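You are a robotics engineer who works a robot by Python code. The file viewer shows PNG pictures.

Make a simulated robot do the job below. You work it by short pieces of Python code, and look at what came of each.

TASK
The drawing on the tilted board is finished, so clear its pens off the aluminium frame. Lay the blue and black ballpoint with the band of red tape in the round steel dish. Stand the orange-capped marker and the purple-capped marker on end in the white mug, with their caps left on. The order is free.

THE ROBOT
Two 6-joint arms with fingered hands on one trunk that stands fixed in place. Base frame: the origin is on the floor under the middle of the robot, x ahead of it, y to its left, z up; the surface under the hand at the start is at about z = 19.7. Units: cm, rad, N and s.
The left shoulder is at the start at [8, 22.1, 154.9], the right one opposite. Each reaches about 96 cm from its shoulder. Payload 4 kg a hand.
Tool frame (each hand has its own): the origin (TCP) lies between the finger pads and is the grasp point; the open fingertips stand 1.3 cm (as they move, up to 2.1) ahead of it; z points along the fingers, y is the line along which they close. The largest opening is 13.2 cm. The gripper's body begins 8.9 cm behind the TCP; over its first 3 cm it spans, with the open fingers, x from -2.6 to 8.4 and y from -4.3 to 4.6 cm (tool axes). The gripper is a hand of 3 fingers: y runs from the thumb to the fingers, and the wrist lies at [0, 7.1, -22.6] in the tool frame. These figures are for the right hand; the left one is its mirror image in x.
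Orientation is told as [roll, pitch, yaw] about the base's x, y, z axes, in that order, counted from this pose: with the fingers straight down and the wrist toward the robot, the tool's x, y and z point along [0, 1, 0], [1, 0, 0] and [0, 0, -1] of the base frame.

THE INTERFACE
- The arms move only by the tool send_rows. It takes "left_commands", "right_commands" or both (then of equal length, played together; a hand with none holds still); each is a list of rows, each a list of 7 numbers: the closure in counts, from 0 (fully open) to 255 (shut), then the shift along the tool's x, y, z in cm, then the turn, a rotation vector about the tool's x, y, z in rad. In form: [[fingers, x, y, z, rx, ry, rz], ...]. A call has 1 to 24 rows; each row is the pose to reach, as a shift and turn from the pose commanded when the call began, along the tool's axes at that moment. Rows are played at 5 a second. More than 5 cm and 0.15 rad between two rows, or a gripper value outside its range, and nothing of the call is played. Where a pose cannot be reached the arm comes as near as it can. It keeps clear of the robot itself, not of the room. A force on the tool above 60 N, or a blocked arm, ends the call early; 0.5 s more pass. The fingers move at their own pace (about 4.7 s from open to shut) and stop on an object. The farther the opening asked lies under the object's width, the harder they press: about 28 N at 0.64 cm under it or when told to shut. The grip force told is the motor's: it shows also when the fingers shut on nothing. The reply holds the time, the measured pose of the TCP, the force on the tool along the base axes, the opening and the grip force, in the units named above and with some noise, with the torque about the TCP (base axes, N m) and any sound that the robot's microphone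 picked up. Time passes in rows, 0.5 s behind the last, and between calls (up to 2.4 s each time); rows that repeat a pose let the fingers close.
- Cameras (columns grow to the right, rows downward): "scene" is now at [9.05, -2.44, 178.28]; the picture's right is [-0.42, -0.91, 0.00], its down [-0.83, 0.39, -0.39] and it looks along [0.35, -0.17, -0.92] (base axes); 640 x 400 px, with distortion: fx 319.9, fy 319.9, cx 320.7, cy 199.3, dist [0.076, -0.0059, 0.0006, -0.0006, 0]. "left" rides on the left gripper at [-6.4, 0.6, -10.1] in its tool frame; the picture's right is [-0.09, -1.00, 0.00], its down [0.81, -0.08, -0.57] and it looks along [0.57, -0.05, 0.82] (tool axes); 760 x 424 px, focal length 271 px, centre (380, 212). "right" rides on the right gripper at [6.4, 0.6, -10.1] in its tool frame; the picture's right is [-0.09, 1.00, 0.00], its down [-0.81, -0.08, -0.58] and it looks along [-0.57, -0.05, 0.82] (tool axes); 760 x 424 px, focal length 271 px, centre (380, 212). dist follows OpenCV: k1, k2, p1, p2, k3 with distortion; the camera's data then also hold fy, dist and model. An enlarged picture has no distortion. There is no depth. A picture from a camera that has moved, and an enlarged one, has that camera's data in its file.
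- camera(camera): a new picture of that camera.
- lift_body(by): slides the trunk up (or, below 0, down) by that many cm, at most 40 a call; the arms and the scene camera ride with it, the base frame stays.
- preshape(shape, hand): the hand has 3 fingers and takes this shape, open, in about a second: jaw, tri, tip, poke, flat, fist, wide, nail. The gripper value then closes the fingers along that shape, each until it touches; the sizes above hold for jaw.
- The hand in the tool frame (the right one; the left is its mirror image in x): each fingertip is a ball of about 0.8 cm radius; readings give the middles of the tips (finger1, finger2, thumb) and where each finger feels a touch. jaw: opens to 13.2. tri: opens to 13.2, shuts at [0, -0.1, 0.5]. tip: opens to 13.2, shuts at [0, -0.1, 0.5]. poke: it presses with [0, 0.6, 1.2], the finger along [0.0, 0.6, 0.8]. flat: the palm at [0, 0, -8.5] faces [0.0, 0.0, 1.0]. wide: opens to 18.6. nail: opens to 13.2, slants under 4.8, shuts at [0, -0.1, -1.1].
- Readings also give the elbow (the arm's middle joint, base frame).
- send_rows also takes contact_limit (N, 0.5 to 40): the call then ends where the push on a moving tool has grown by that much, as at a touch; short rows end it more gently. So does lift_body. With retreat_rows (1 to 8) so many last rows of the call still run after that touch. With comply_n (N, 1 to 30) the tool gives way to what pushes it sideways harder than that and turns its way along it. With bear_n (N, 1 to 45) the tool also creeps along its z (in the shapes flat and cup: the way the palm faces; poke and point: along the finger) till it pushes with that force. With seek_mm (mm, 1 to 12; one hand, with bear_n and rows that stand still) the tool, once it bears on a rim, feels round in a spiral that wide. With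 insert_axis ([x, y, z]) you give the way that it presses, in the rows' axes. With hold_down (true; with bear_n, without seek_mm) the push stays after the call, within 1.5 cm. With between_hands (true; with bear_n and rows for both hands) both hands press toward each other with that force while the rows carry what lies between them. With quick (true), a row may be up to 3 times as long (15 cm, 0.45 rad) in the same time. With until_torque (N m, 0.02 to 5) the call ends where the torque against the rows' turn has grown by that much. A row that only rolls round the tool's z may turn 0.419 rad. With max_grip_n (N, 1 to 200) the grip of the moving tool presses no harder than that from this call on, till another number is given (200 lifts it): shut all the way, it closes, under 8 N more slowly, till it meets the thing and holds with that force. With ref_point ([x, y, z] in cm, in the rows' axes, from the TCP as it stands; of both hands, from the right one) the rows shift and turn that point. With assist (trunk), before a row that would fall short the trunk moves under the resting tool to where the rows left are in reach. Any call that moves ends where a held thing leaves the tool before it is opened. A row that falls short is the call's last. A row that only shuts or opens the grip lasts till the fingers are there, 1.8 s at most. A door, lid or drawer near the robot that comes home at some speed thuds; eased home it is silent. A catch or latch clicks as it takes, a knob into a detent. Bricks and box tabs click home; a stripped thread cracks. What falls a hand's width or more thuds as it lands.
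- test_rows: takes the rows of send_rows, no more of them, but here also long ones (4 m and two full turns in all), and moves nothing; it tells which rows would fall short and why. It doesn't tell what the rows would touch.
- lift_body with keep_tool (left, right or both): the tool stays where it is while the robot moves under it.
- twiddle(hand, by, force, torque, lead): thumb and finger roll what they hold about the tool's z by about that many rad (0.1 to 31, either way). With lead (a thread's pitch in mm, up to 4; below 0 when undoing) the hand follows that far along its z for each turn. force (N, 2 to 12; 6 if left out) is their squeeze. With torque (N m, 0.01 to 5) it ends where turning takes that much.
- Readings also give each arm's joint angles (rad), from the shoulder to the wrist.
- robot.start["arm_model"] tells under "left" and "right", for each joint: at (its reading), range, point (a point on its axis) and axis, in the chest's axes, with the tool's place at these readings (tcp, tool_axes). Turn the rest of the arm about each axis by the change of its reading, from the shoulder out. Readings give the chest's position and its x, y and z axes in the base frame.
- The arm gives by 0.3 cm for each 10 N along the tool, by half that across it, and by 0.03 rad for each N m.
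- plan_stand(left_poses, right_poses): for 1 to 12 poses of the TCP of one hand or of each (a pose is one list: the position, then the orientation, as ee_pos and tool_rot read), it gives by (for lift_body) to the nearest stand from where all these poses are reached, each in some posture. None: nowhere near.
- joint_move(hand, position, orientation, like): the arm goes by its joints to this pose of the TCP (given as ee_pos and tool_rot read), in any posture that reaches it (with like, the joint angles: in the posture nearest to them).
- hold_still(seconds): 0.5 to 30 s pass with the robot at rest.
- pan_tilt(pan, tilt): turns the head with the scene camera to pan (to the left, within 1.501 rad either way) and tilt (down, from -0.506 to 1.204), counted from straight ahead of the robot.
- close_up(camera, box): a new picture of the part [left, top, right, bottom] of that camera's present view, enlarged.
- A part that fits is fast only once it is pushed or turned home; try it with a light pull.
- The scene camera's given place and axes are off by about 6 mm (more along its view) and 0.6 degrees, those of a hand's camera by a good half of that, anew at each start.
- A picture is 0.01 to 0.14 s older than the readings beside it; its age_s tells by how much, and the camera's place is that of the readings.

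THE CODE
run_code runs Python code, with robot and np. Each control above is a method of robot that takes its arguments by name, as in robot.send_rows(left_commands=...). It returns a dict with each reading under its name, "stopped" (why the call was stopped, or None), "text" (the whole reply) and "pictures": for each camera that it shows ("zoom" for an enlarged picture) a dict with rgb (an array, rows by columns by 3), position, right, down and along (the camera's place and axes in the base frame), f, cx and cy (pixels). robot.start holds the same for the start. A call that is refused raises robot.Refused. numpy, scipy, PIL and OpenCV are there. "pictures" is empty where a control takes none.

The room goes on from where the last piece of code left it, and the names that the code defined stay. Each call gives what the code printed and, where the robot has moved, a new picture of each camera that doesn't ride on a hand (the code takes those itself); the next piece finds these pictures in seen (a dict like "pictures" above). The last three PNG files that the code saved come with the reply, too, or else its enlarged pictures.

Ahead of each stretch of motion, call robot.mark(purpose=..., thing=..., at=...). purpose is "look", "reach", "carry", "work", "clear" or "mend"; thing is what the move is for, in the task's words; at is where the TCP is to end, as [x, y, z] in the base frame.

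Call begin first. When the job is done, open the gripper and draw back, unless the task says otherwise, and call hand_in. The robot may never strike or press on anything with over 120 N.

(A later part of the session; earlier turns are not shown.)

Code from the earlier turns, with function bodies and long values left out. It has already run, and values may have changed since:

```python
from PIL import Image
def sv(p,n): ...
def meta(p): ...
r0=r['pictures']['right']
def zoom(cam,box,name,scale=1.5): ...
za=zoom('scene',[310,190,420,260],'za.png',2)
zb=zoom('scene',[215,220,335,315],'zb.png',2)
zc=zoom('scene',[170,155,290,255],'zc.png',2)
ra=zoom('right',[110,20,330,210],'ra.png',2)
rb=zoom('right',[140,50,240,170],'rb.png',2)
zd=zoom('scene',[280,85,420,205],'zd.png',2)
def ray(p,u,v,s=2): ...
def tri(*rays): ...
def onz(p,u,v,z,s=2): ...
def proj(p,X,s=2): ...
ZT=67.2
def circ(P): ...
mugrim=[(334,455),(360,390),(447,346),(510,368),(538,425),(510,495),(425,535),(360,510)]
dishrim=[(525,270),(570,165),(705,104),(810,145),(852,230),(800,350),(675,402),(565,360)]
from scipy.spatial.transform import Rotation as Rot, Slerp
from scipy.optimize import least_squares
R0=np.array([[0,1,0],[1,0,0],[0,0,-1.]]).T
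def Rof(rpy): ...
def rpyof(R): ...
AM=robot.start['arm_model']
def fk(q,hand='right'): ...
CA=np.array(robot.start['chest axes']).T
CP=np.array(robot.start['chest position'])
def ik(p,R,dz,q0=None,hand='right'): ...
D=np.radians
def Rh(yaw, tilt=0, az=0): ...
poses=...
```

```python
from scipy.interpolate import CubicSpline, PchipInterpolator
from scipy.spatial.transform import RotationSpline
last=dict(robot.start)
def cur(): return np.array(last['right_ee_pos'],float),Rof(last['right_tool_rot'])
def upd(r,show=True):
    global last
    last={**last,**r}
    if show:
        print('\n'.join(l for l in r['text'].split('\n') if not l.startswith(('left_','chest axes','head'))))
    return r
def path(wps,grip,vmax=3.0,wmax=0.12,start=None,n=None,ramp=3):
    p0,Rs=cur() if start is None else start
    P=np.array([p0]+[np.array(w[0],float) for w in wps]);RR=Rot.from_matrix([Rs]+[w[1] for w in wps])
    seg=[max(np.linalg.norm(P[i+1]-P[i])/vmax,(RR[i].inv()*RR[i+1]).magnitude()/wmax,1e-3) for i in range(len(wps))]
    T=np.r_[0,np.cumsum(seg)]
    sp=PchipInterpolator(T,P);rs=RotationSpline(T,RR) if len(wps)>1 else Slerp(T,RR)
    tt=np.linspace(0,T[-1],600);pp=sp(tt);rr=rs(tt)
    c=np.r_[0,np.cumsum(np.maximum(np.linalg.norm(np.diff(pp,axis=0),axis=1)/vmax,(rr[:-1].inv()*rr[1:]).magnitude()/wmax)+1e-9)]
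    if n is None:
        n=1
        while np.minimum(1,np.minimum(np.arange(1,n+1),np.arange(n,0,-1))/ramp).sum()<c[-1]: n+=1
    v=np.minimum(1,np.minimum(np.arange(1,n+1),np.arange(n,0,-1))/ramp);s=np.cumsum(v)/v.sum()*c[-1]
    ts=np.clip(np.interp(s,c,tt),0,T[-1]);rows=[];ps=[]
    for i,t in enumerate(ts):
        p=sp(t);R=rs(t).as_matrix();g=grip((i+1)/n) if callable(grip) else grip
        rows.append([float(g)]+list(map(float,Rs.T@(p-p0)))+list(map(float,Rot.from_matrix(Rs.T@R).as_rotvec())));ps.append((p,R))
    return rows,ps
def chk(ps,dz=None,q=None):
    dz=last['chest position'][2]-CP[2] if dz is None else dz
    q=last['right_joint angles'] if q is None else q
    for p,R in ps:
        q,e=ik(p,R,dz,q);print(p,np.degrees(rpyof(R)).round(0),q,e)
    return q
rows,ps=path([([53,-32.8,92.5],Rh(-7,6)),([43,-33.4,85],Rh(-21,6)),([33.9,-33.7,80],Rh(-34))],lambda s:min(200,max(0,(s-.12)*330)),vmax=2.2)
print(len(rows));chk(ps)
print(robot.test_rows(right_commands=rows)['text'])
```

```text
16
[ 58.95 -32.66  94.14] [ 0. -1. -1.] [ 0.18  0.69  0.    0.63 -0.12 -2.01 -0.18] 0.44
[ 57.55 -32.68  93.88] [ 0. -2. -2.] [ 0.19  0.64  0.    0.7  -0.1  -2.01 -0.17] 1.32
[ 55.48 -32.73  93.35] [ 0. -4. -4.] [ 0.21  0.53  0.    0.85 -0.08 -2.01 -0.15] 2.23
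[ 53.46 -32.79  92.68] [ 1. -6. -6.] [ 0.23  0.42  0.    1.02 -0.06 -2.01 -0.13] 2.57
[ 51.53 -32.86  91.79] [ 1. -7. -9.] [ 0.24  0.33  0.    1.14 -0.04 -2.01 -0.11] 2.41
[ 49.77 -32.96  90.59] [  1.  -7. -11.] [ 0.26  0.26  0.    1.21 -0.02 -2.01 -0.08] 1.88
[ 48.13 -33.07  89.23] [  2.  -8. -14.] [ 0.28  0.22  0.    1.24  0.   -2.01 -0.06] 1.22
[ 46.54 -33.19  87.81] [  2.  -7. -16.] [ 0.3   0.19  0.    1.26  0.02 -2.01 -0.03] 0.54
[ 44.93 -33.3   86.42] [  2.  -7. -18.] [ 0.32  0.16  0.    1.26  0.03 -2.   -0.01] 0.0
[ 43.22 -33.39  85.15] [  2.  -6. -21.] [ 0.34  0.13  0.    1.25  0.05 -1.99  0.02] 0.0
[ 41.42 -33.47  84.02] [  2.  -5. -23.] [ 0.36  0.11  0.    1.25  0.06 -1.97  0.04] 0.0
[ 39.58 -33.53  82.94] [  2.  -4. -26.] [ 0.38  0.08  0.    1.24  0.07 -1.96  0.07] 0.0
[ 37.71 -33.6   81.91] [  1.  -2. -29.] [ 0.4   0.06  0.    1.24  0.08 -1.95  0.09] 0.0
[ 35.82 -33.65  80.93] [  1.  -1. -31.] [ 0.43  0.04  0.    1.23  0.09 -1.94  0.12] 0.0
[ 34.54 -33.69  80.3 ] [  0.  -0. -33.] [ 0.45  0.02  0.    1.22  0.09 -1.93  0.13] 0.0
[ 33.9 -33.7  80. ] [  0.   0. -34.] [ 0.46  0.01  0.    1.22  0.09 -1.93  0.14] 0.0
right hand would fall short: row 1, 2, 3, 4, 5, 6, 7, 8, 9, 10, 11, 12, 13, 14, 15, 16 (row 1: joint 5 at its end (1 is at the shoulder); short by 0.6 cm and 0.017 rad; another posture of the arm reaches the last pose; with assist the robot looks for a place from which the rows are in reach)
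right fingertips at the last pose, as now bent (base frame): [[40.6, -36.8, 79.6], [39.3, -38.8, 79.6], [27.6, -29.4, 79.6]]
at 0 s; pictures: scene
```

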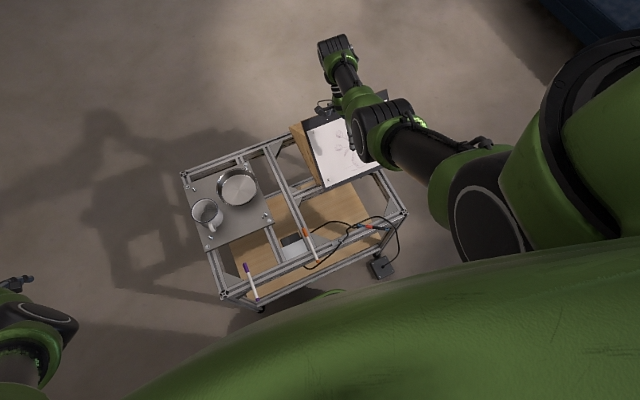

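```python
for t1,t2,ze in [(14,10,78),(18,14,77),(18,14,75)]:
    rows,ps=path([([55,-32.8,92.5],Rh(-6,t1)),([44,-33.4,84],Rh(-21,t2)),([33.9,-33.7,ze],Rh(-34))],lambda s:min(200,max(0,(s-.12)*330)),vmax=2.2)
    print(len(rows));chk(ps)
    print(robot.test_rows(right_commands=rows)['text'])
# board corners
print(tri(ray(zd,563,412),ray(r0,380,113,1)),tri(ray(zd,568,323),ray(r0,427,146,1)),tri(ray(zd,600,556),ray(r0,320,91,1)))
```

```text
16
[ 58.95 -32.67  94.03] [ 0. -2. -1.] [ 0.19  0.66  0.    0.69 -0.11 -2.01 -0.18] 0.5
[ 57.61 -32.71  93.59] [ 0. -6. -3.] [ 0.2   0.54  0.    0.89 -0.09 -2.01 -0.17] 1.03
[ 55.6  -32.78  92.78] [  1. -12.  -5.] [ 0.23  0.36  0.    1.17 -0.05 -2.01 -0.15] 0.35
[ 53.66 -32.86  91.76] [  2. -17.  -8.] [ 0.25  0.26  0.    1.3  -0.02 -1.97 -0.13] 0.0
[ 51.86 -32.96  90.5 ] [  3. -18. -11.] [ 0.27  0.19  0.    1.35  0.01 -1.93 -0.11] 0.0
[ 50.16 -33.06  89.11] [  4. -18. -13.] [ 0.29  0.15  0.    1.36  0.03 -1.9  -0.08] 0.0
[ 48.51 -33.16  87.66] [  4. -16. -16.] [ 0.3   0.13  0.    1.34  0.04 -1.89 -0.06] 0.0
[ 46.86 -33.26  86.22] [  4. -14. -18.] [ 0.32  0.13  0.    1.31  0.05 -1.89 -0.04] 0.0
[ 45.16 -33.35  84.83] [  4. -11. -20.] [ 0.33  0.12  0.    1.27  0.06 -1.9  -0.01] 0.0
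[ 43.36 -33.42  83.57] [  3.  -8. -22.] [ 0.35  0.12  0.    1.23  0.07 -1.9   0.01] 0.0
[ 41.51 -33.49  82.38] [  3.  -6. -24.] [ 0.37  0.1   0.    1.21  0.07 -1.9   0.04] 0.0
[ 39.65 -33.55  81.23] [  2.  -5. -27.] [ 0.39  0.09  0.    1.18  0.08 -1.89  0.06] 0.0
[ 37.75 -33.61  80.11] [  2.  -3. -29.] [ 0.41  0.07  0.    1.17  0.09 -1.88  0.09] 0.0
[ 35.84 -33.66  79.04] [  1.  -2. -32.] [ 0.43  0.06  0.    1.14  0.09 -1.87  0.11] 0.0
[ 34.55 -33.69  78.34] [  0.  -1. -33.] [ 0.45  0.05  0.    1.13  0.09 -1.86  0.12] 0.0
[ 33.9 -33.7  78. ] [  0.   0. -34.] [ 0.46  0.04  0.    1.12  0.09 -1.86  0.13] 0.0
right hand would fall short: row 1, 2, 3, 4, 5, 6, 7, 8 (row 1: joint 5 at its end (1 is at the shoulder); short by 0.7 cm and 0.035 rad; another posture of the arm reaches the last pose; with assist the robot looks for a place from which the rows are in reach)
right fingertips at the last pose, as now bent (base frame): [[40.6, -36.8, 77.6], [39.3, -38.8, 77.6], [27.6, -29.4, 77.6]]
17
[ 59.12 -32.66  94.1 ] [ 0. -2. -1.] [ 0.18  0.66  0.    0.69 -0.12 -2.01 -0.19] 0.44
[ 58.11 -32.69  93.79] [ 0. -6. -2.] [ 0.2   0.55  0.    0.88 -0.09 -2.01 -0.18] 0.88
[ 56.55 -32.74  93.2 ] [  1. -13.  -4.] [ 0.22  0.38  0.    1.15 -0.06 -2.01 -0.17] 0.19
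[ 54.7  -32.81  92.35] [  2. -19.  -7.] [ 0.24  0.26  0.    1.32 -0.02 -1.95 -0.15] 0.0
[ 52.85 -32.9   91.23] [  3. -22. -10.] [ 0.27  0.17  0.    1.39  0.01 -1.89 -0.13] 0.0
[ 51.13 -33.    89.94] [  4. -22. -12.] [ 0.29  0.13  0.    1.42  0.03 -1.86 -0.11] 0.0
[ 49.47 -33.1   88.56] [  5. -21. -14.] [ 0.31  0.1   0.    1.41  0.05 -1.84 -0.09] 0.0
[ 47.84 -33.2   87.15] [  5. -19. -17.] [ 0.32  0.08  0.    1.39  0.06 -1.84 -0.07] 0.0
[ 46.21 -33.3   85.74] [  5. -17. -19.] [ 0.34  0.08  0.    1.35  0.07 -1.84 -0.05] 0.0
[ 44.53 -33.38  84.39] [  5. -14. -21.] [ 0.35  0.07  0.    1.32  0.08 -1.85 -0.03] 0.0
[ 42.78 -33.45  83.12] [  5. -11. -23.] [ 0.37  0.07  0.    1.28  0.08 -1.85 -0.  ] 0.0
[ 41.03 -33.51  81.86] [  4.  -9. -25.] [ 0.38  0.07  0.    1.24  0.09 -1.85  0.03] 0.0
[ 39.26 -33.57  80.63] [  3.  -6. -27.] [ 0.4   0.06  0.    1.2   0.09 -1.85  0.05] 0.0
[ 37.49 -33.62  79.4 ] [  2.  -4. -30.] [ 0.42  0.06  0.    1.16  0.09 -1.84  0.08] 0.0
[ 35.7  -33.66  78.19] [  1.  -2. -32.] [ 0.44  0.06  0.    1.12  0.09 -1.83  0.1 ] 0.0
[ 34.5  -33.69  77.4 ] [  0.  -1. -33.] [ 0.45  0.06  0.    1.08  0.09 -1.82  0.12] 0.0
[ 33.9 -33.7  77. ] [  0.   0. -34.] [ 0.46  0.06  0.    1.07  0.09 -1.82  0.13] 0.0
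right hand would fall short: row 1, 2, 3, 4, 5, 6, 7, 8 (row 1: joint 5 at its end (1 is at the shoulder); short by 0.5 cm and 0.035 rad; another posture of the arm reaches the last pose; with assist the robot looks for a place from which the rows are in reach)
right fingertips at the last pose, as now bent (base frame): [[40.6, -36.8, 76.6], [39.3, -38.8, 76.6], [27.6, -29.4, 76.6]]
18
[ 59.13 -32.66  94.1 ] [ 0. -2. -1.] [ 0.18  0.67  0.    0.68 -0.12 -2.01 -0.19] 0.43
[ 58.15 -32.69  93.8 ] [ 0. -6. -2.] [ 0.2   0.55  0.    0.87 -0.09 -2.01 -0.18] 0.88
[ 56.64 -32.74  93.23] [  1. -12.  -4.] [ 0.22  0.39  0.    1.14 -0.06 -2.01 -0.17] 0.26
[ 54.85 -32.81  92.43] [  2. -18.  -7.] [ 0.24  0.27  0.    1.31 -0.02 -1.95 -0.15] 0.0
[ 53.03 -32.89  91.38] [  3. -21.  -9.] [ 0.27  0.18  0.    1.39  0.01 -1.9  -0.13] 0.0
[ 51.32 -32.99  90.17] [  4. -22. -12.] [ 0.29  0.13  0.    1.42  0.03 -1.86 -0.11] 0.0
[ 49.67 -33.09  88.86] [  5. -21. -14.] [ 0.3   0.1   0.    1.42  0.05 -1.85 -0.1 ] 0.0
[ 48.07 -33.19  87.51] [  5. -20. -16.] [ 0.32  0.08  0.    1.4   0.06 -1.84 -0.08] 0.0
[ 46.49 -33.28  86.13] [  5. -17. -18.] [ 0.34  0.08  0.    1.37  0.07 -1.84 -0.06] 0.0
[ 44.9  -33.36  84.76] [  5. -15. -20.] [ 0.35  0.07  0.    1.33  0.08 -1.85 -0.03] 0.0
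[ 43.29 -33.43  83.41] [  5. -12. -22.] [ 0.37  0.07  0.    1.28  0.08 -1.85 -0.01] 0.0
[ 41.69 -33.49  82.05] [  4. -10. -24.] [ 0.38  0.07  0.    1.24  0.08 -1.84  0.01] 0.0
[ 40.1  -33.54  80.67] [  4.  -7. -26.] [ 0.39  0.07  0.    1.2   0.09 -1.83  0.04] 0.0
[ 38.53 -33.59  79.28] [  3.  -6. -28.] [ 0.41  0.07  0.    1.14  0.09 -1.82  0.06] 0.0
[ 36.97 -33.63  77.87] [  2.  -4. -30.] [ 0.42  0.08  0.    1.09  0.09 -1.79  0.08] 0.0
[ 35.43 -33.67  76.44] [  1.  -2. -32.] [ 0.44  0.09  0.    1.02  0.09 -1.77  0.1 ] 0.0
[ 34.41 -33.69  75.48] [  0.  -1. -33.] [ 0.45  0.1   0.    0.97  0.09 -1.75  0.11] 0.0
[ 33.9 -33.7  75. ] [  0.   0. -34.] [ 0.46  0.1   0.    0.94  0.09 -1.74  0.12] 0.0
right hand would fall short: row 1, 2, 3, 4, 5, 6, 7, 8 (row 1: joint 5 at its end (1 is at the shoulder); short by 0.5 cm and 0.035 rad; another posture of the arm reaches the last pose; with assist the robot looks for a place from which the rows are in reach)
right fingertips at the last pose, as now bent (base frame): [[40.6, -36.8, 74.6], [39.3, -38.8, 74.6], [27.6, -29.4, 74.6]]
(array([ 59.72, -32.09,  84.69]), [0.73, 0.73]) (array([ 62.91, -33.93,  86.97]), [0.72, 0.72]) (array([ 54.32, -31.62,  78.68]), [1.02, 1.02])
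at 0 s; pictures: scene
```

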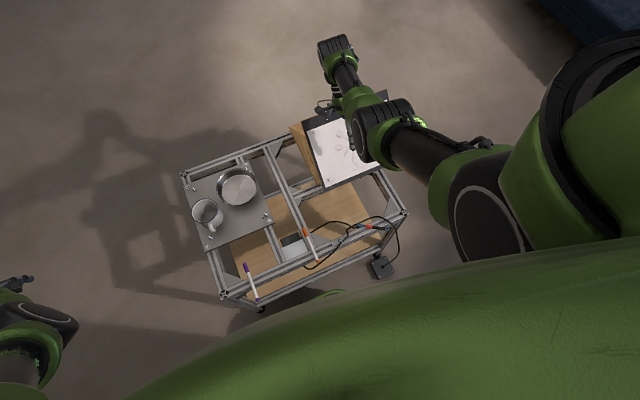

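```python
def fkb(q,dz=None):
    dz=last['chest position'][2]-CP[2] if dz is None else dz
    a,b,pts=fk(q);return CA@a+CP+[0,0,dz],CA@b,[CA@x+CP+[0,0,dz] for x in pts]
q0=np.array(AM['right']['at']);print(fkb(q0)[0],cur()[0])
qe,_=ik([33.9,-33.7,78],Rh(-34),0)
nb=np.array([-0.72,0,0.69]);pb=np.array([66.59,0,92.21])
for ex in (0,0.08,0.15):
    wps=[]
    for s in np.linspace(0,1,7)[1:]:
        q=q0+(qe-q0)*s;q[5]+=ex*np.sin(np.pi*s**.7);p,R,_=fkb(q);wps.append((p,R))
    rows,ps=path(wps,lambda s:min(200,max(0,(s-.12)*330)),vmax=2.2)
    chk(ps);print([round(float((p+R@[0,7.4,.5]-pb)@nb),1) for p,R in ps])
    print(robot.test_rows(right_commands=rows)['text'])
```

```text
[ 59.49 -32.59  94.38] [ 59.65 -32.65  94.24]
[ 59.17 -32.82  93.77] [ 0.  0. -1.] [ 0.18  0.7   0.    0.61 -0.12 -2.   -0.18] 0.0
[ 58.2  -33.15  92.85] [ 0. -0. -2.] [ 0.2   0.67  0.    0.65 -0.11 -2.   -0.17] 0.0
[ 56.71 -33.61  91.47] [ 0. -0. -4.] [ 0.21  0.62  0.    0.69 -0.1  -2.   -0.15] 0.0
[ 55.19 -34.01  90.12] [ 0. -0. -6.] [ 0.23  0.57  0.    0.73 -0.08 -1.99 -0.13] 0.0
[ 53.65 -34.38  88.79] [ 0. -0. -8.] [ 0.25  0.53  0.    0.76 -0.07 -1.98 -0.11] 0.0
[ 52.05 -34.68  87.5 ] [  0.  -0. -11.] [ 0.27  0.49  0.    0.79 -0.06 -1.97 -0.09] 0.0
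[ 50.4  -34.92  86.27] [  0.  -0. -13.] [ 0.29  0.45  0.    0.82 -0.04 -1.96 -0.07] 0.0
[ 48.7  -35.11  85.09] [  0.  -1. -15.] [ 0.3   0.4   0.    0.85 -0.03 -1.95 -0.05] 0.0
[ 46.96 -35.16  83.98] [  0.  -1. -17.] [ 0.32  0.36  0.    0.89 -0.01 -1.94 -0.02] 0.0
[ 45.17 -35.15  82.92] [  0.  -0. -19.] [ 0.34  0.31  0.    0.92  0.   -1.92 -0.  ] 0.0
[ 43.35 -35.14  81.92] [  0.  -0. -22.] [ 0.36  0.27  0.    0.95  0.02 -1.91  0.02] 0.0
[ 41.5  -35.05  80.99] [  0.  -0. -24.] [ 0.38  0.23  0.    0.99  0.03 -1.9   0.04] 0.0
[ 39.63 -34.81  80.13] [  0.  -0. -27.] [ 0.4   0.18  0.    1.02  0.05 -1.89  0.06] 0.0
[ 37.73 -34.53  79.35] [  0.  -0. -29.] [ 0.42  0.14  0.    1.05  0.06 -1.88  0.09] 0.0
[ 35.82 -34.16  78.64] [  0.  -0. -32.] [ 0.44  0.09  0.    1.09  0.08 -1.87  0.11] 0.0
[ 34.54 -33.86  78.2 ] [  0.  -0. -33.] [ 0.45  0.06  0.    1.11  0.09 -1.86  0.12] 0.0
[ 33.9 -33.7  78. ] [ -0.  -0. -34.] [ 0.46  0.04  0.    1.12  0.09 -1.86  0.13] 0.0
[0.7, 0.8, 1.0, 1.2, 1.4, 1.7, 2.1, 2.5, 3.1, 3.7, 4.4, 5.2, 6.0, 6.9, 7.9, 8.6, 9.0]
every row is in reach
right fingertips at the last pose, as now bent (base frame): [[40.6, -36.8, 77.6], [39.3, -38.8, 77.6], [27.6, -29.4, 77.6]]
[ 59.36 -32.9   93.64] [-0. -0. -1.] [ 0.18  0.7   0.    0.61 -0.12 -1.99 -0.18] 0.0
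[ 58.71 -33.37  92.47] [-0. -2. -2.] [ 0.2   0.67  0.    0.64 -0.11 -1.97 -0.17] 0.0
[ 57.58 -34.    90.78] [-0. -3. -4.] [ 0.22  0.61  0.    0.7  -0.09 -1.94 -0.15] 0.0
[ 56.24 -34.53  89.21] [-0. -5. -7.] [ 0.24  0.56  0.    0.74 -0.08 -1.91 -0.12] 0.0
[ 54.71 -34.97  87.79] [-0. -5. -9.] [ 0.26  0.51  0.    0.78 -0.06 -1.9  -0.1 ] 0.0
[ 53.07 -35.28  86.46] [ -0.  -5. -11.] [ 0.28  0.47  0.    0.81 -0.05 -1.88 -0.08] 0.0
[ 51.35 -35.53  85.24] [ -0.  -5. -14.] [ 0.29  0.43  0.    0.84 -0.04 -1.87 -0.06] 0.0
[ 49.55 -35.68  84.11] [  0.  -5. -16.] [ 0.31  0.38  0.    0.87 -0.02 -1.87 -0.04] 0.0
[ 47.69 -35.68  83.07] [  0.  -5. -18.] [ 0.33  0.34  0.    0.9  -0.01 -1.86 -0.01] 0.0
[ 45.79 -35.64  82.11] [  0.  -4. -20.] [ 0.35  0.3   0.    0.93  0.01 -1.86  0.01] 0.0
[ 43.84 -35.57  81.24] [  0.  -4. -23.] [ 0.37  0.25  0.    0.96  0.02 -1.85  0.03] 0.0
[ 41.88 -35.37  80.44] [  0.  -3. -25.] [ 0.38  0.21  0.    1.    0.04 -1.85  0.05] 0.0
[ 39.9  -35.05  79.72] [  0.  -2. -27.] [ 0.4   0.17  0.    1.03  0.05 -1.85  0.07] 0.0
[ 37.9  -34.7   79.08] [  0.  -2. -29.] [ 0.42  0.13  0.    1.06  0.06 -1.85  0.09] 0.0
[ 35.9  -34.24  78.5 ] [  0.  -1. -32.] [ 0.44  0.09  0.    1.09  0.08 -1.86  0.11] 0.0
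[ 34.57 -33.89  78.16] [  0.  -0. -33.] [ 0.45  0.06  0.    1.11  0.09 -1.86  0.12] 0.0
[ 33.9 -33.7  78. ] [ -0.  -0. -34.] [ 0.46  0.04  0.    1.12  0.09 -1.86  0.13] 0.0
[0.6, 0.3, 0.1, 0.1, 0.3, 0.6, 1.1, 1.6, 2.3, 3.0, 3.9, 4.7, 5.7, 6.7, 7.8, 8.6, 9.0]
every row is in reach
right fingertips at the last pose, as now bent (base frame): [[40.6, -36.8, 77.6], [39.3, -38.8, 77.6], [27.6, -29.4, 77.6]]
[ 59.59 -32.93  93.61] [-0. -1. -1.] [ 0.18  0.71  0.    0.6  -0.12 -1.98 -0.18] 0.0
[ 59.33 -33.48  92.38] [-0. -3. -2.] [ 0.2   0.67  0.    0.64 -0.11 -1.94 -0.17] 0.0
[ 58.67 -34.23  90.57] [-1. -6. -4.] [ 0.22  0.61  0.    0.7  -0.1  -1.89 -0.15] 0.0
[ 57.66 -34.87  88.88] [-1. -8. -6.] [ 0.24  0.56  0.    0.74 -0.08 -1.85 -0.12] 0.0
[ 56.23 -35.36  87.47] [-1. -9. -9.] [ 0.26  0.51  0.    0.78 -0.06 -1.83 -0.1 ] 0.0
[ 54.66 -35.71  86.18] [ -0.  -9. -11.] [ 0.27  0.47  0.    0.8  -0.05 -1.81 -0.08] 0.0
[ 52.98 -35.98  84.99] [ -0.  -9. -13.] [ 0.29  0.43  0.    0.83 -0.04 -1.8  -0.06] 0.0
[ 51.21 -36.14  83.93] [ -0.  -9. -16.] [ 0.31  0.39  0.    0.87 -0.02 -1.8  -0.04] 0.0
[ 49.39 -36.15  82.96] [  0.  -8. -18.] [ 0.33  0.35  0.    0.9  -0.01 -1.8  -0.02] 0.0
[ 47.51 -36.1   82.08] [  0.  -8. -20.] [ 0.34  0.31  0.    0.93  0.   -1.8   0.  ] 0.0
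[ 45.6  -36.01  81.28] [  0.  -7. -22.] [ 0.36  0.27  0.    0.95  0.02 -1.8   0.02] 0.0
[ 43.67 -35.85  80.56] [  0.  -6. -24.] [ 0.38  0.23  0.    0.98  0.03 -1.81  0.04] 0.0
[ 41.73 -35.55  79.91] [  0.  -5. -26.] [ 0.39  0.19  0.    1.01  0.04 -1.82  0.06] 0.0
[ 39.77 -35.18  79.34] [  0.  -4. -28.] [ 0.41  0.16  0.    1.04  0.05 -1.83  0.08] 0.0
[ 37.81 -34.77  78.83] [  0.  -2. -30.] [ 0.42  0.12  0.    1.06  0.07 -1.84  0.09] 0.0
[ 35.85 -34.27  78.38] [  0.  -1. -32.] [ 0.44  0.08  0.    1.09  0.08 -1.85  0.11] 0.0
[ 34.55 -33.9   78.12] [  0.  -0. -33.] [ 0.45  0.06  0.    1.11  0.09 -1.85  0.12] 0.0
[ 33.9 -33.7  78. ] [ -0.  -0. -34.] [ 0.46  0.04  0.    1.12  0.09 -1.86  0.13] 0.0
[0.4, -0.1, -0.5, -0.8, -0.6, -0.3, 0.1, 0.7, 1.3, 2.1, 2.9, 3.7, 4.7, 5.7, 6.7, 7.8, 8.6, 9.0]
every row is in reach
right fingertips at the last pose, as now bent (base frame): [[40.6, -36.8, 77.6], [39.3, -38.8, 77.6], [27.6, -29.4, 77.6]]
at 0 s; pictures: scene
```

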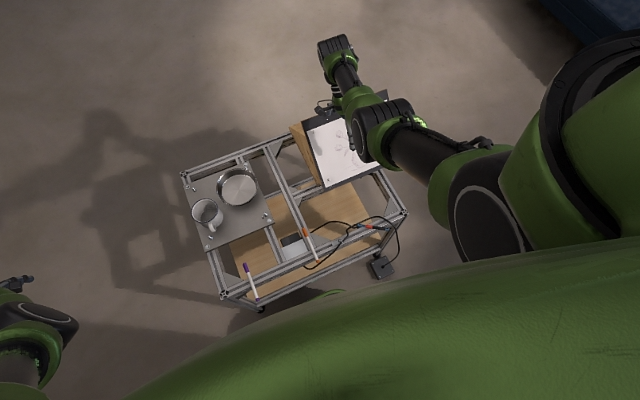

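```python
wps=[]
for s in np.linspace(0,1,9)[1:]:
    q=q0+(qe-q0)*s;b=np.sin(np.pi*s**.75);q[1]-=.16*b;q[3]+=.33*b;q[5]+=.02*b;q[0]-=.02*b;p,R,_=fkb(q);wps.append((p,R))
rows,ps=path(wps,200,vmax=2.2)
chk(ps);print([round(float((p+R@[0,7.4,.5]-pb)@nb),1) for p,R in ps])
print(robot.test_rows(right_commands=rows)['text'])
```

```text
[ 59.26 -32.76  93.69] [-0. -2. -1.] [ 0.18  0.67  0.    0.68 -0.12 -2.01 -0.18] 0.0
[ 58.4  -33.    92.65] [-1. -5. -2.] [ 0.19  0.57  0.    0.82 -0.11 -2.   -0.16] 0.0
[ 56.86 -33.36  91.34] [-1. -9. -4.] [ 0.21  0.47  0.    0.97 -0.09 -1.98 -0.14] 0.0
[ 55.14 -33.72  90.27] [ -1. -10.  -7.] [ 0.23  0.4   0.    1.05 -0.07 -1.96 -0.11] 0.0
[ 53.38 -34.03  89.25] [ -1. -11.  -9.] [ 0.25  0.34  0.    1.11 -0.06 -1.95 -0.09] 0.0
[ 51.6  -34.29  88.26] [ -1. -11. -11.] [ 0.26  0.29  0.    1.15 -0.04 -1.94 -0.07] 0.0
[ 49.83 -34.51  87.24] [ -0. -11. -14.] [ 0.28  0.25  0.    1.18 -0.03 -1.93 -0.05] 0.0
[ 48.06 -34.67  86.21] [ -0. -11. -16.] [ 0.3   0.21  0.    1.2  -0.01 -1.92 -0.03] 0.0
[ 46.3  -34.79  85.15] [  0. -10. -18.] [ 0.32  0.18  0.    1.2  -0.   -1.91 -0.01] 0.0
[ 44.54 -34.83  84.08] [  0.  -9. -20.] [ 0.34  0.15  0.    1.2   0.01 -1.9   0.02] 0.0
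[ 42.79 -34.81  83.01] [  0.  -8. -23.] [ 0.36  0.13  0.    1.2   0.03 -1.89  0.04] 0.0
[ 41.02 -34.76  81.95] [  0.  -6. -25.] [ 0.38  0.11  0.    1.19  0.04 -1.88  0.05] 0.0
[ 39.26 -34.6   80.91] [  0.  -5. -27.] [ 0.4   0.09  0.    1.17  0.05 -1.88  0.07] 0.0
[ 37.48 -34.38  79.9 ] [  0.  -3. -29.] [ 0.42  0.08  0.    1.15  0.07 -1.87  0.09] 0.0
[ 35.69 -34.08  78.93] [  0.  -2. -32.] [ 0.44  0.06  0.    1.14  0.08 -1.86  0.11] 0.0
[ 34.5  -33.84  78.31] [  0.  -1. -33.] [ 0.45  0.05  0.    1.13  0.09 -1.86  0.12] 0.0
[ 33.9 -33.7  78. ] [ -0.  -0. -34.] [ 0.46  0.04  0.    1.12  0.09 -1.86  0.13] 0.0
[0.7, 1.0, 1.5, 2.2, 2.9, 3.5, 4.2, 4.7, 5.2, 5.7, 6.2, 6.7, 7.2, 7.8, 8.3, 8.8, 9.0]
every row is in reach
right fingertips at the last pose, as now bent (base frame): [[40.6, -36.8, 77.6], [39.3, -38.8, 77.6], [27.6, -29.4, 77.6]]
at 0 s; pictures: scene
```

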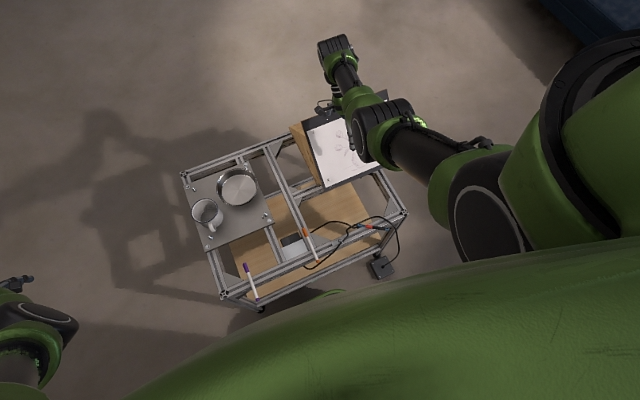

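```python
robot.mark(purpose='reach',thing='blue and black ballpoint with the band of red tape',at=[33.9,-33.7,68])
upd(robot.preshape(shape='nail',hand='right'))
rows,ps=path(wps,lambda s:190*s,vmax=2.2)
upd(robot.send_rows(right_commands=rows))
shots=[]
def snap(name,scale=2):
    r=robot.camera(camera='right');p=dict(r['pictures']['right']);p['tcp']=cur();p['tips']=np.array(last['right_fingertips']);shots.append(p)
    im=Image.fromarray(p['rgb']);im.resize((im.width*scale,im.height*scale),Image.LANCZOS).save(name);return p
r1=snap('r1.png')
```

```text
t: 0.9
right_ee_pos: [59.82, -32.48, 94.3]
right_tool_rot: [-0.002, 0.002, -0.001]
right_wrist_force: [-0.2, -0.7, -0.9]
right_torque: [0.0, 0.02, -0.01]
right_gripper_width: 13.19
right_gripper_force: 0.1
right_shape: nail
right_fingertips: [[1.17, 7.39, 0.52], [-1.23, 7.47, 0.48], [0.03, -7.52, 0.41]]
right_joint angles: [0.176, 0.703, 0.0, 0.628, -0.126, -2.018, -0.19]
right_elbow: [34.85, -26.85, 128.9]
trunk travel left (down, up): [-80.2, 3.8]
chest position: [0.55, 0.12, 154.88]
t: 5.6
right_ee_pos: [33.72, -33.7, 77.99]
right_tool_rot: [0.0, -0.002, -0.595]
right_wrist_force: [0.7, 0.1, -0.4]
right_torque: [0.02, -0.02, 0.01]
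right_gripper_width: 3.26
right_gripper_force: 0.0
right_shape: nail
right_fingertips: [[1.18, 2.48, -1.05], [-1.11, 2.6, -1.11], [0.01, -2.51, -1.22]]
right_joint angles: [0.466, 0.037, 0.0, 1.127, 0.087, -1.854, 0.122]
right_elbow: [12.42, -24.79, 117.64]
right joints allow a turn about the tool's z of: [2.793, -3.142]
trunk travel left (down, up): [-80.2, 3.8]
chest position: [0.36, 0.05, 154.93]
at 6 s; pictures: scene, r1.png
```

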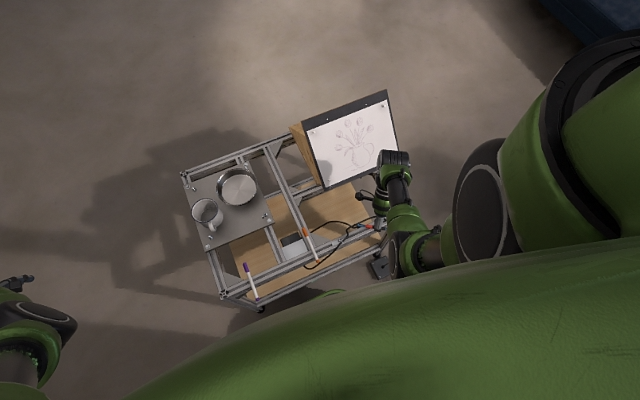

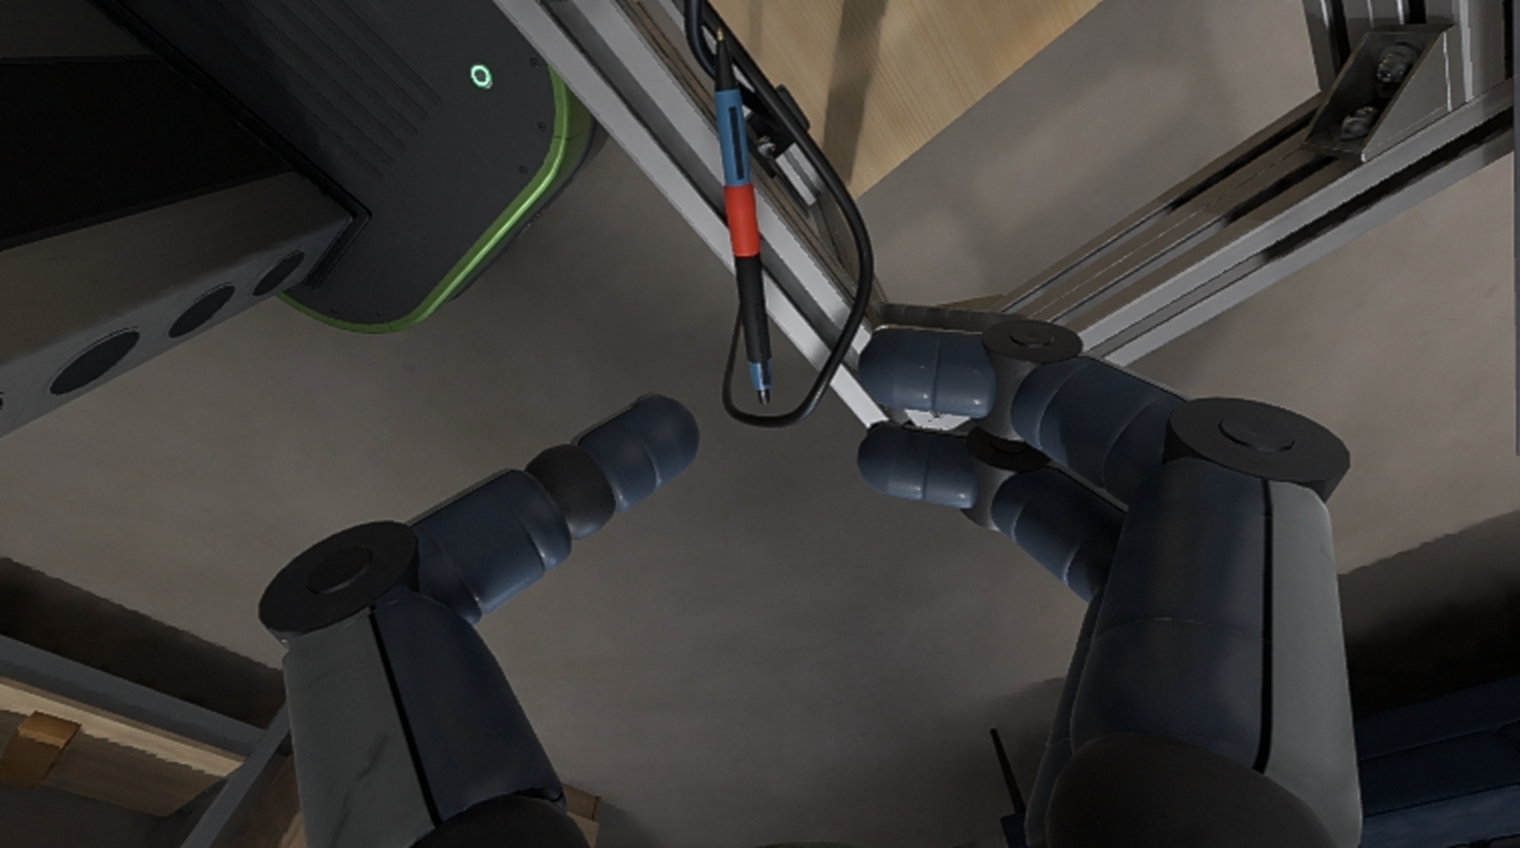

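```python
r1a=zoom('right',[230,140,570,290],'r1a.png',2)
r1b=zoom('right',[280,5,480,220],'r1b.png',2)
p,R=cur()
for t in last['right_fingertips']: print(proj(r1a,p+R@np.array(t)))
print(meta(r1b))
```

```text
r1a.png (424, 760, 3) {'f': 605.9, 'cx': 335.3, 'cy': 205.3}
r1b.png (424, 760, 3) {'f': 534.5, 'cx': 380.0, 'cy': 408.2}
[948.01 291.9 ]
[952.65 504.94]
[393.   456.67]
{'position': array([ 37.84, -28.74,  87.98]), 'right': array([ 0.77, -0.63, -0.  ]), 'down': array([-0.52, -0.63,  0.57]), 'along': array([-0.37, -0.44, -0.82]), 'f': 534.5, 'cx': 380.0, 'cy': 408.2, 'age_s': 0.051}
at 6 s; pictures: r1a.png, r1b.png
```

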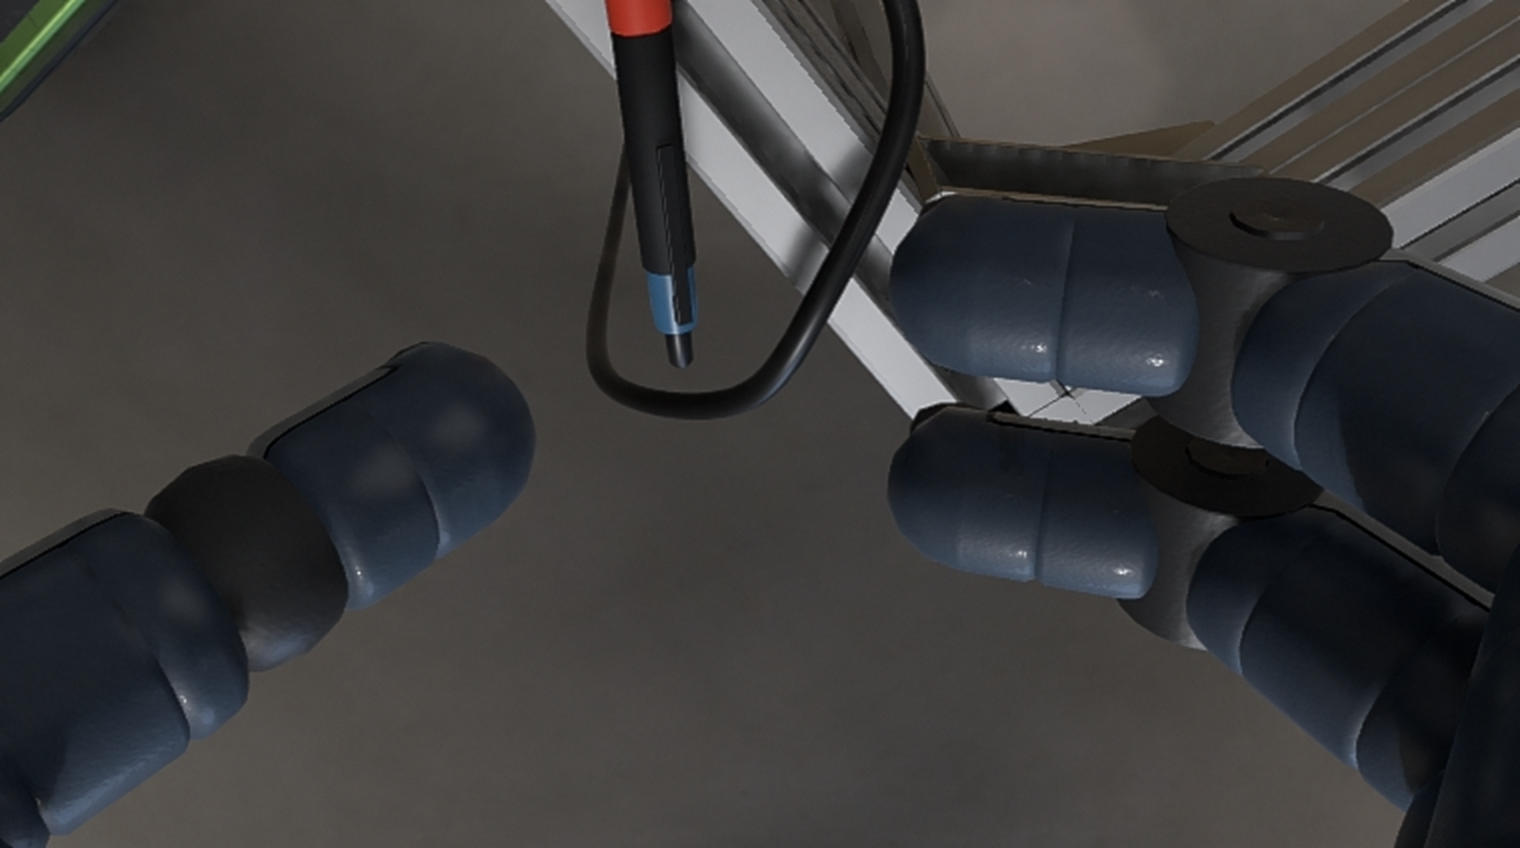

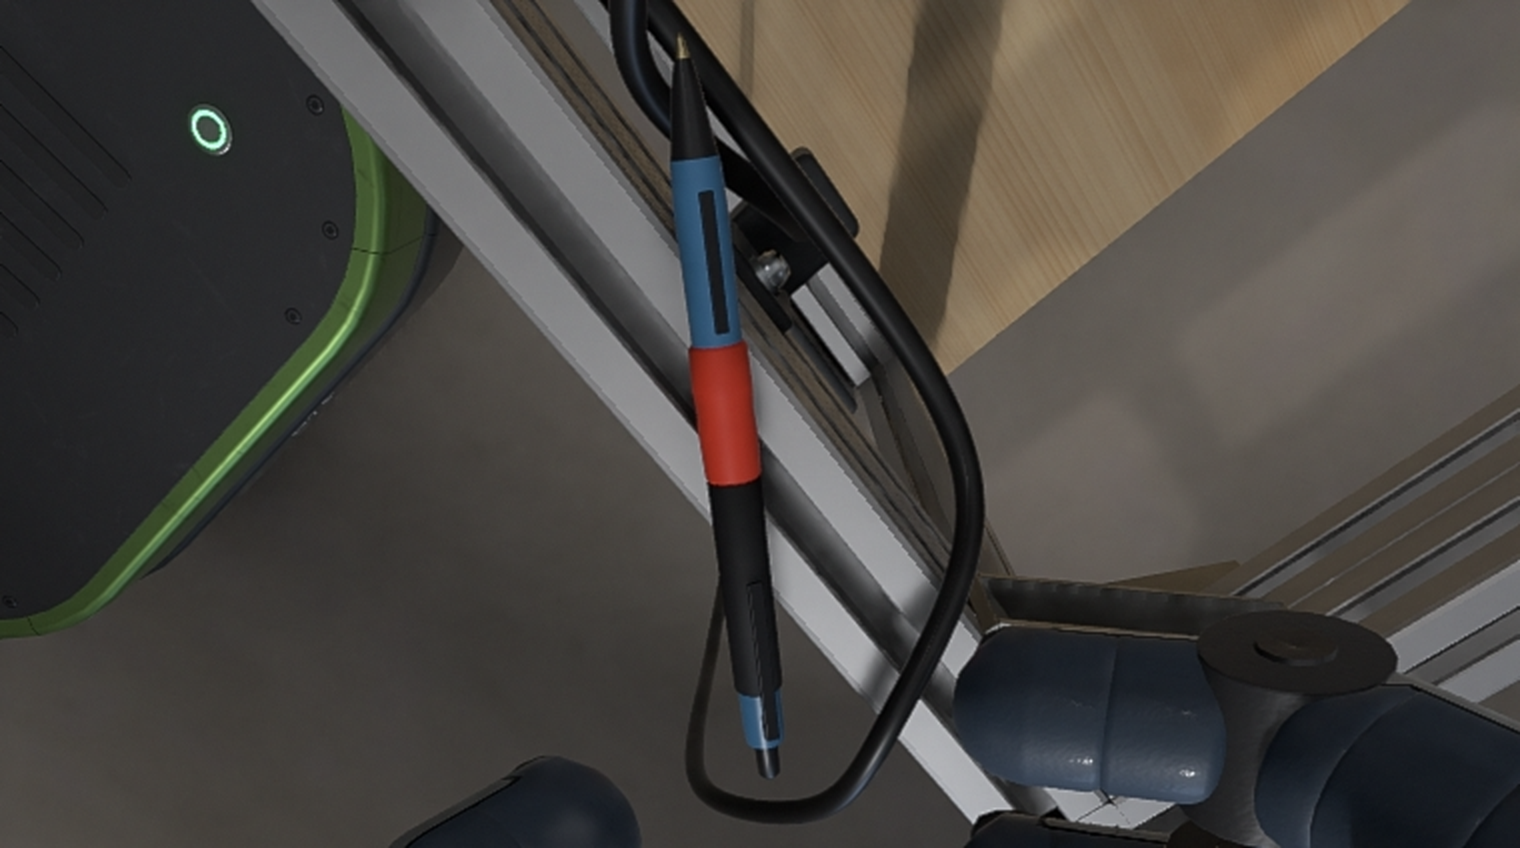

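```python
S0=(np.array(robot.start['right_ee_pos']),Rof(robot.start['right_tool_rot']))
for p in (r0,ra,rb): p['tcp']=S0
for p in (r1a,r1b): p['tcp']=cur()
_zoom=zoom
def zoom(cam,box,name,scale=2):
    z=dict(_zoom(cam,box,name,scale))
    if cam=='right': z['tcp']=cur();z['tips']=np.array(last['right_fingertips'])
    return z
r1c=zoom('right',[295,155,485,255],'r1c.png',2)
import cv2
im=np.array(Image.open('r1c.png')).astype(float);im=(255*(im/255)**.55).astype(np.uint8);Image.fromarray(im).save('r1c.png')
p,R=cur()
for t in last['right_fingertips']: print(proj(r1c,p+R@np.array(t)))
print(R.T@(r1c['position']-p), (S0[1].T@(r0['position']-S0[0])))
```

```text
r1c.png (424, 760, 3) {'f': 1084.2, 'cx': 340.0, 'cy': 240.0}
[1176.   267.2]
[1184.3   648.41]
[182.86 562.04]
[ 6.42  0.65 -9.99] [  6.6    0.63 -10.08]
at 6 s; pictures: r1c.png
```

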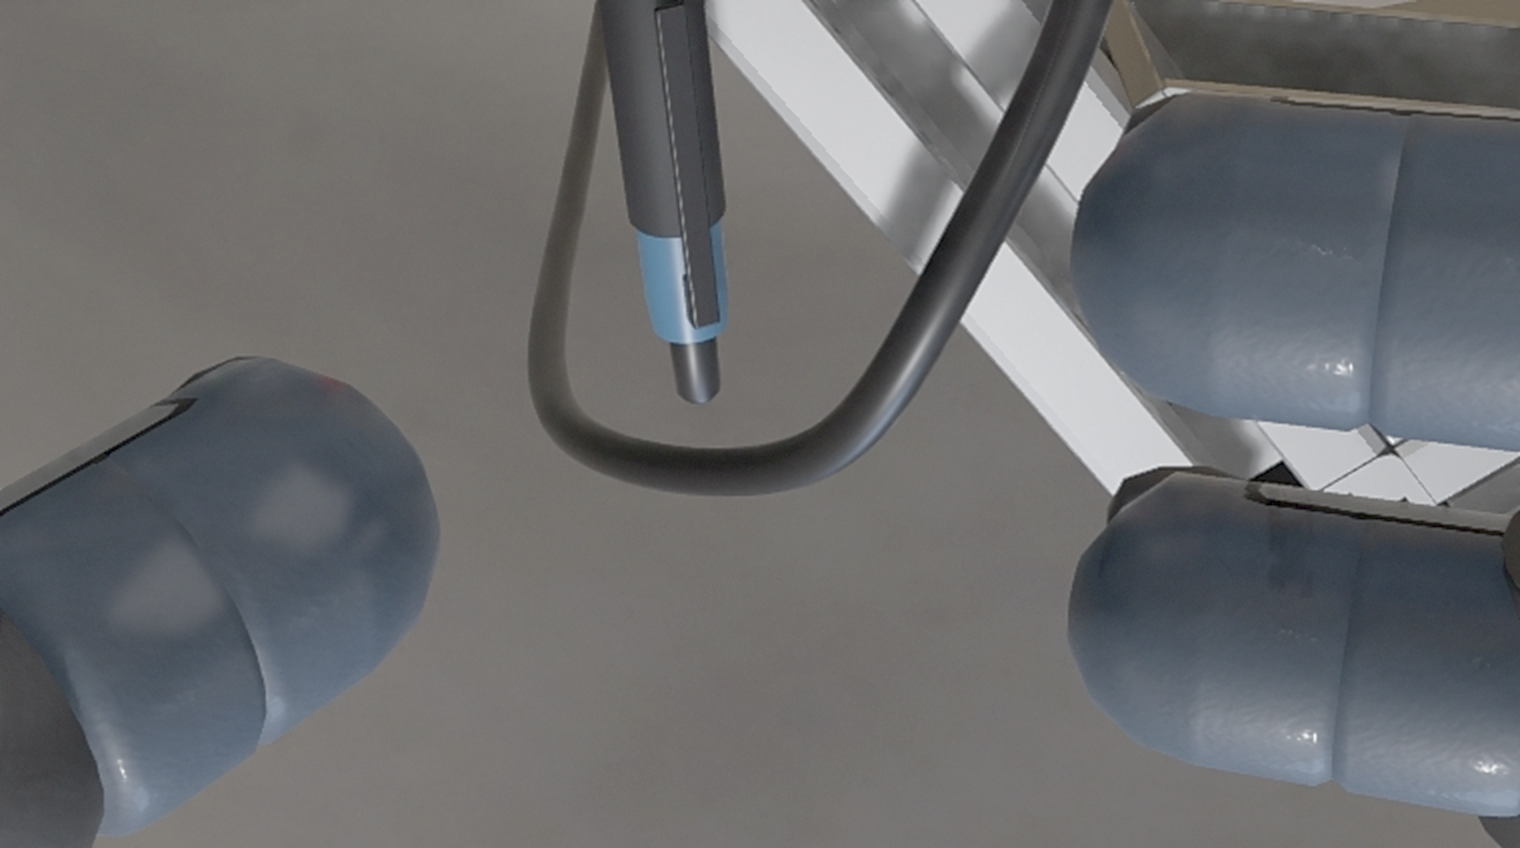

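```python
for i in range(3):
    r=robot.camera(camera='right');print(r['pictures']['right']['position'],r.get('right_ee_pos'))
CO=np.array([6.4,0.6,-10.1])
def Cm(p): return np.array([p['right'],p['down'],p['along']]).T
RC=Rot.from_matrix([S0[1].T@Cm(r0),cur()[1].T@Cm(r1)]).mean().as_matrix();print(RC.T)
def tcp_from(p):
    R=Rot.from_matrix(Cm(p)@RC.T).as_matrix();return p['position']-R@CO,R
print(tcp_from(r0)[0],tcp_from(r1)[0])
def corr(p,x=None):
    x=CAL if x is None else x
    k=x[:6] if 'tcp' in p else x[6:12]
    C=Cm(p);C2=C@Rot.from_rotvec(k[3:]).as_matrix();q=dict(p)
    q['position']=p['position']+C@k[:3];q['right'],q['down'],q['along']=C2.T;return q
OBS={'tip':[(za,506,389),(rb,750,59),(r1b,682,35)],'end':[(za,942,454),(rb,679,738),(r1b,769,770)],
'red1':[(za,649,410),(rb,721,313),(r1b,718,347)],'red2':[(za,725,420),(rb,709,437),(r1b,735,479)],'blue':[(za,559,398),(rb,738,158),(r1b,695,160)],
'gus a':[(za,862,299),(ra,759,592)],'gus c':[(za,1016,233),(ra,824,741),(r1c,1390,450)],'gus b':[(za,930,89),(ra,981,724)],'dot':[(zd,490,224),(r0,1051.5,248.5)],'box':[(za,870,766),(ra,1020,408)]}
TIPS=[(r1c,[1.2,2.45,-1.1],1234,255),(r1c,[-1.2,2.45,-1.1],1216,619),(r1c,[0,-2.53,-1.2],263,534)]
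KNOWN=[]
def bundle():
    global CAL,PT
    names=list(OBS);X0=[tri(*[ray(*o) for o in OBS[n]])[0] for n in names]
    def f(x):
        r=[x[:3]/.25,x[3:6]/D(.3),x[6:9]/np.array([.5,.5,.8]),x[9:12]/D(.5)]
        for i,n in enumerate(names):
            X=x[12+3*i:15+3*i]
            for p,u,v in OBS[n]:
                q=corr(p,x);dep=(X-q['position'])@q['along'];sg=np.hypot(2,0.05/dep*2*p['f'])
                r.append((proj(q,X)-[u,v])/sg)
        for p,t,u,v in TIPS:
            a,R=tcp_from(p);r.append((proj(corr(p,x),a+R@np.array(t))-[u,v])/(0.05/11*2*p['f']))
        for n,z,sg in KNOWN: r.append([(x[14+3*names.index(n)]-z)/sg])
        return np.concatenate(r)
    s=least_squares(f,np.r_[np.zeros(12),np.ravel(X0)],loss='soft_l1')
    CAL=s.x[:12];PT={n:s.x[12+3*i:15+3*i] for i,n in enumerate(names)}
    print('hand',CAL[:3],np.degrees(CAL[3:6]),'scene',CAL[6:9],np.degrees(CAL[9:]),'rms',s.fun.std().round(2),'max',abs(s.fun).max().round(1))
    for n in names: print(n,PT[n])
bundle()
zt=PT['gus c'][2]
for uv in [(250,0),(700,497),(780,588),(975,810),(487,0),(760,350),(960,600)]: print('rail',onz(corr(r1b),*uv,zt))
# cable: match r1b points to the curve in za
cz=np.array([(560,378),(620,352),(680,326),(730,308),(780,300),(830,311),(880,338),(930,373),(970,412),(993,470)],float)
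cs=CubicSpline(np.arange(len(cz)),cz)(np.linspace(0,len(cz)-1,400))
cb=np.array([(775,0),(870,180),(930,310),(990,440),(1010,530),(990,610),(930,670),(850,725),(780,785)],float)
cbs=CubicSpline(np.arange(len(cb)),cb)(np.linspace(0,len(cb)-1,400))
for uv in [(770,165),(850,275),(925,380),(968,490),(955,590),(915,690),(870,770)]:
    o,d=ray(corr(r1b),*uv);best=[]
    for z in np.arange(64,73,.05):
        X=o+d*(z-o[2])/d[2]
        e1=np.linalg.norm(cs-proj(corr(za),X),axis=1).min();e2=np.linalg.norm(cbs-proj(corr(rb),X),axis=1).min();best.append((e1**2+e2**2,tuple(X)))
    b=min(best);print('cable',np.array(b[1]),round(b[0]**.5,1))
# knuckle disc
a,R=tcp_from(r1a);o,d=ray(corr(r1a),1280,224);o=R.T@(o-a);d=R.T@d
for x in (2.0,2.1,2.2): print('knuckle',o+d*(x-o[0])/d[0])
o,d=ray(corr(r1),1258,440);o=R.T@(o-a);d=R.T@d
for x in (2.1,2.3): print('knuckle2',o+d*(x-o[0])/d[0])
```

```text
[ 37.84 -28.74  87.98] None
[ 37.84 -28.74  87.98] None
[ 37.84 -28.74  87.98] None
[[-0.09  1.    0.  ]
 [-0.81 -0.07 -0.58]
 [-0.57 -0.05  0.82]]
[ 59.71 -32.46  94.23] [ 33.76 -33.69  77.87]
hand [-0.35  0.09 -0.17] [0.22 0.06 0.21] scene [-0.51  0.33  0.17] [-0.44 -0.28  0.04] rms 0.42 max 1.4
tip [ 36.97 -27.36  67.5 ]
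end [ 29.3  -38.93  67.24]
red1 [ 34.44 -31.16  67.48]
red2 [ 33.13 -33.19  67.48]
blue [ 36.02 -28.76  67.48]
gus a [ 35.04 -39.4   66.73]
gus c [ 34.92 -45.06  66.76]
gus b [ 40.59 -45.09  66.52]
dot [ 66.97 -30.92  90.62]
box [ 27.01 -45.21  18.86]
rail [ 31.94 -22.62  66.76]
rail [ 32.19 -33.17  66.76]
rail [ 32.21 -35.72  66.76]
rail [ 32.27 -43.19  66.76]
rail [ 34.85 -25.02  66.76]
rail [ 34.89 -31.8   66.76]
rail [ 35.01 -38.38  66.76]
cable [ 36.86 -29.7   65.4 ] 7.8
cable [ 36.9  -32.1   65.25] 6.5
cable [ 36.92 -34.64  65.15] 4.9
cable [ 36.39 -36.84  65.85] 3.3
cable [ 35.08 -38.02  67.  ] 2.6
cable [ 33.33 -38.81  68.2 ] 1.9
cable [ 31.37 -39.93  68.  ] 4.8
knuckle [ 2.    4.42 -2.06]
knuckle [ 2.1   4.33 -2.25]
knuckle [ 2.2   4.24 -2.43]
knuckle2 [ 2.1   5.76 -5.15]
knuckle2 [ 2.3   5.5  -5.39]
at 6 s; pictures: none, as the robot has not moved
```

```python
robot.mark(purpose='reach',thing='blue and black ballpoint with the band of red tape',at=[33.75,-32.25,66.5])
upd(robot.lift_body(by=-7.5))
r2=snap('r2.png')
r2b=zoom('right',[270,110,510,300],'r2b.png')
for n in ('red1','red2','end','blue'): print(n,proj(corr(r2b),PT[n]),proj(corr(r2),PT[n]))
print(tcp_from(r2)[0])
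```

```text
t: 7.0
right_ee_pos: [33.67, -33.9, 70.6]
right_tool_rot: [0.0, 0.0, -0.595]
right_wrist_force: [0.3, 0.3, 0.3]
right_torque: [0.02, -0.01, 0.01]
right_gripper_width: 3.26
right_gripper_force: 0.0
right_shape: nail
right_fingertips: [[1.18, 2.48, -1.05], [-1.11, 2.6, -1.11], [0.01, -2.51, -1.22]]
right_joint angles: [0.466, 0.035, 0.0, 1.131, 0.087, -1.857, 0.122]
right_elbow: [12.39, -24.3, 110.3]
trunk travel left (down, up): [-72.7, 11.3]
chest position: [0.25, 0.01, 147.45]
r2b.png (424, 760, 3) {'f': 604.9, 'cx': 357.7, 'cy': 227.6}
red1 [649.28  47.23] [730.64 241.43]
red2 [679.71 249.14] [744.28 331.93]
end [733.27 649.69] [768.29 511.44]
blue [ 606.78 -255.65] [711.6  105.69]
[ 33.63 -33.79  70.56]
at 7 s; pictures: scene, r2.png, r2b.png
```

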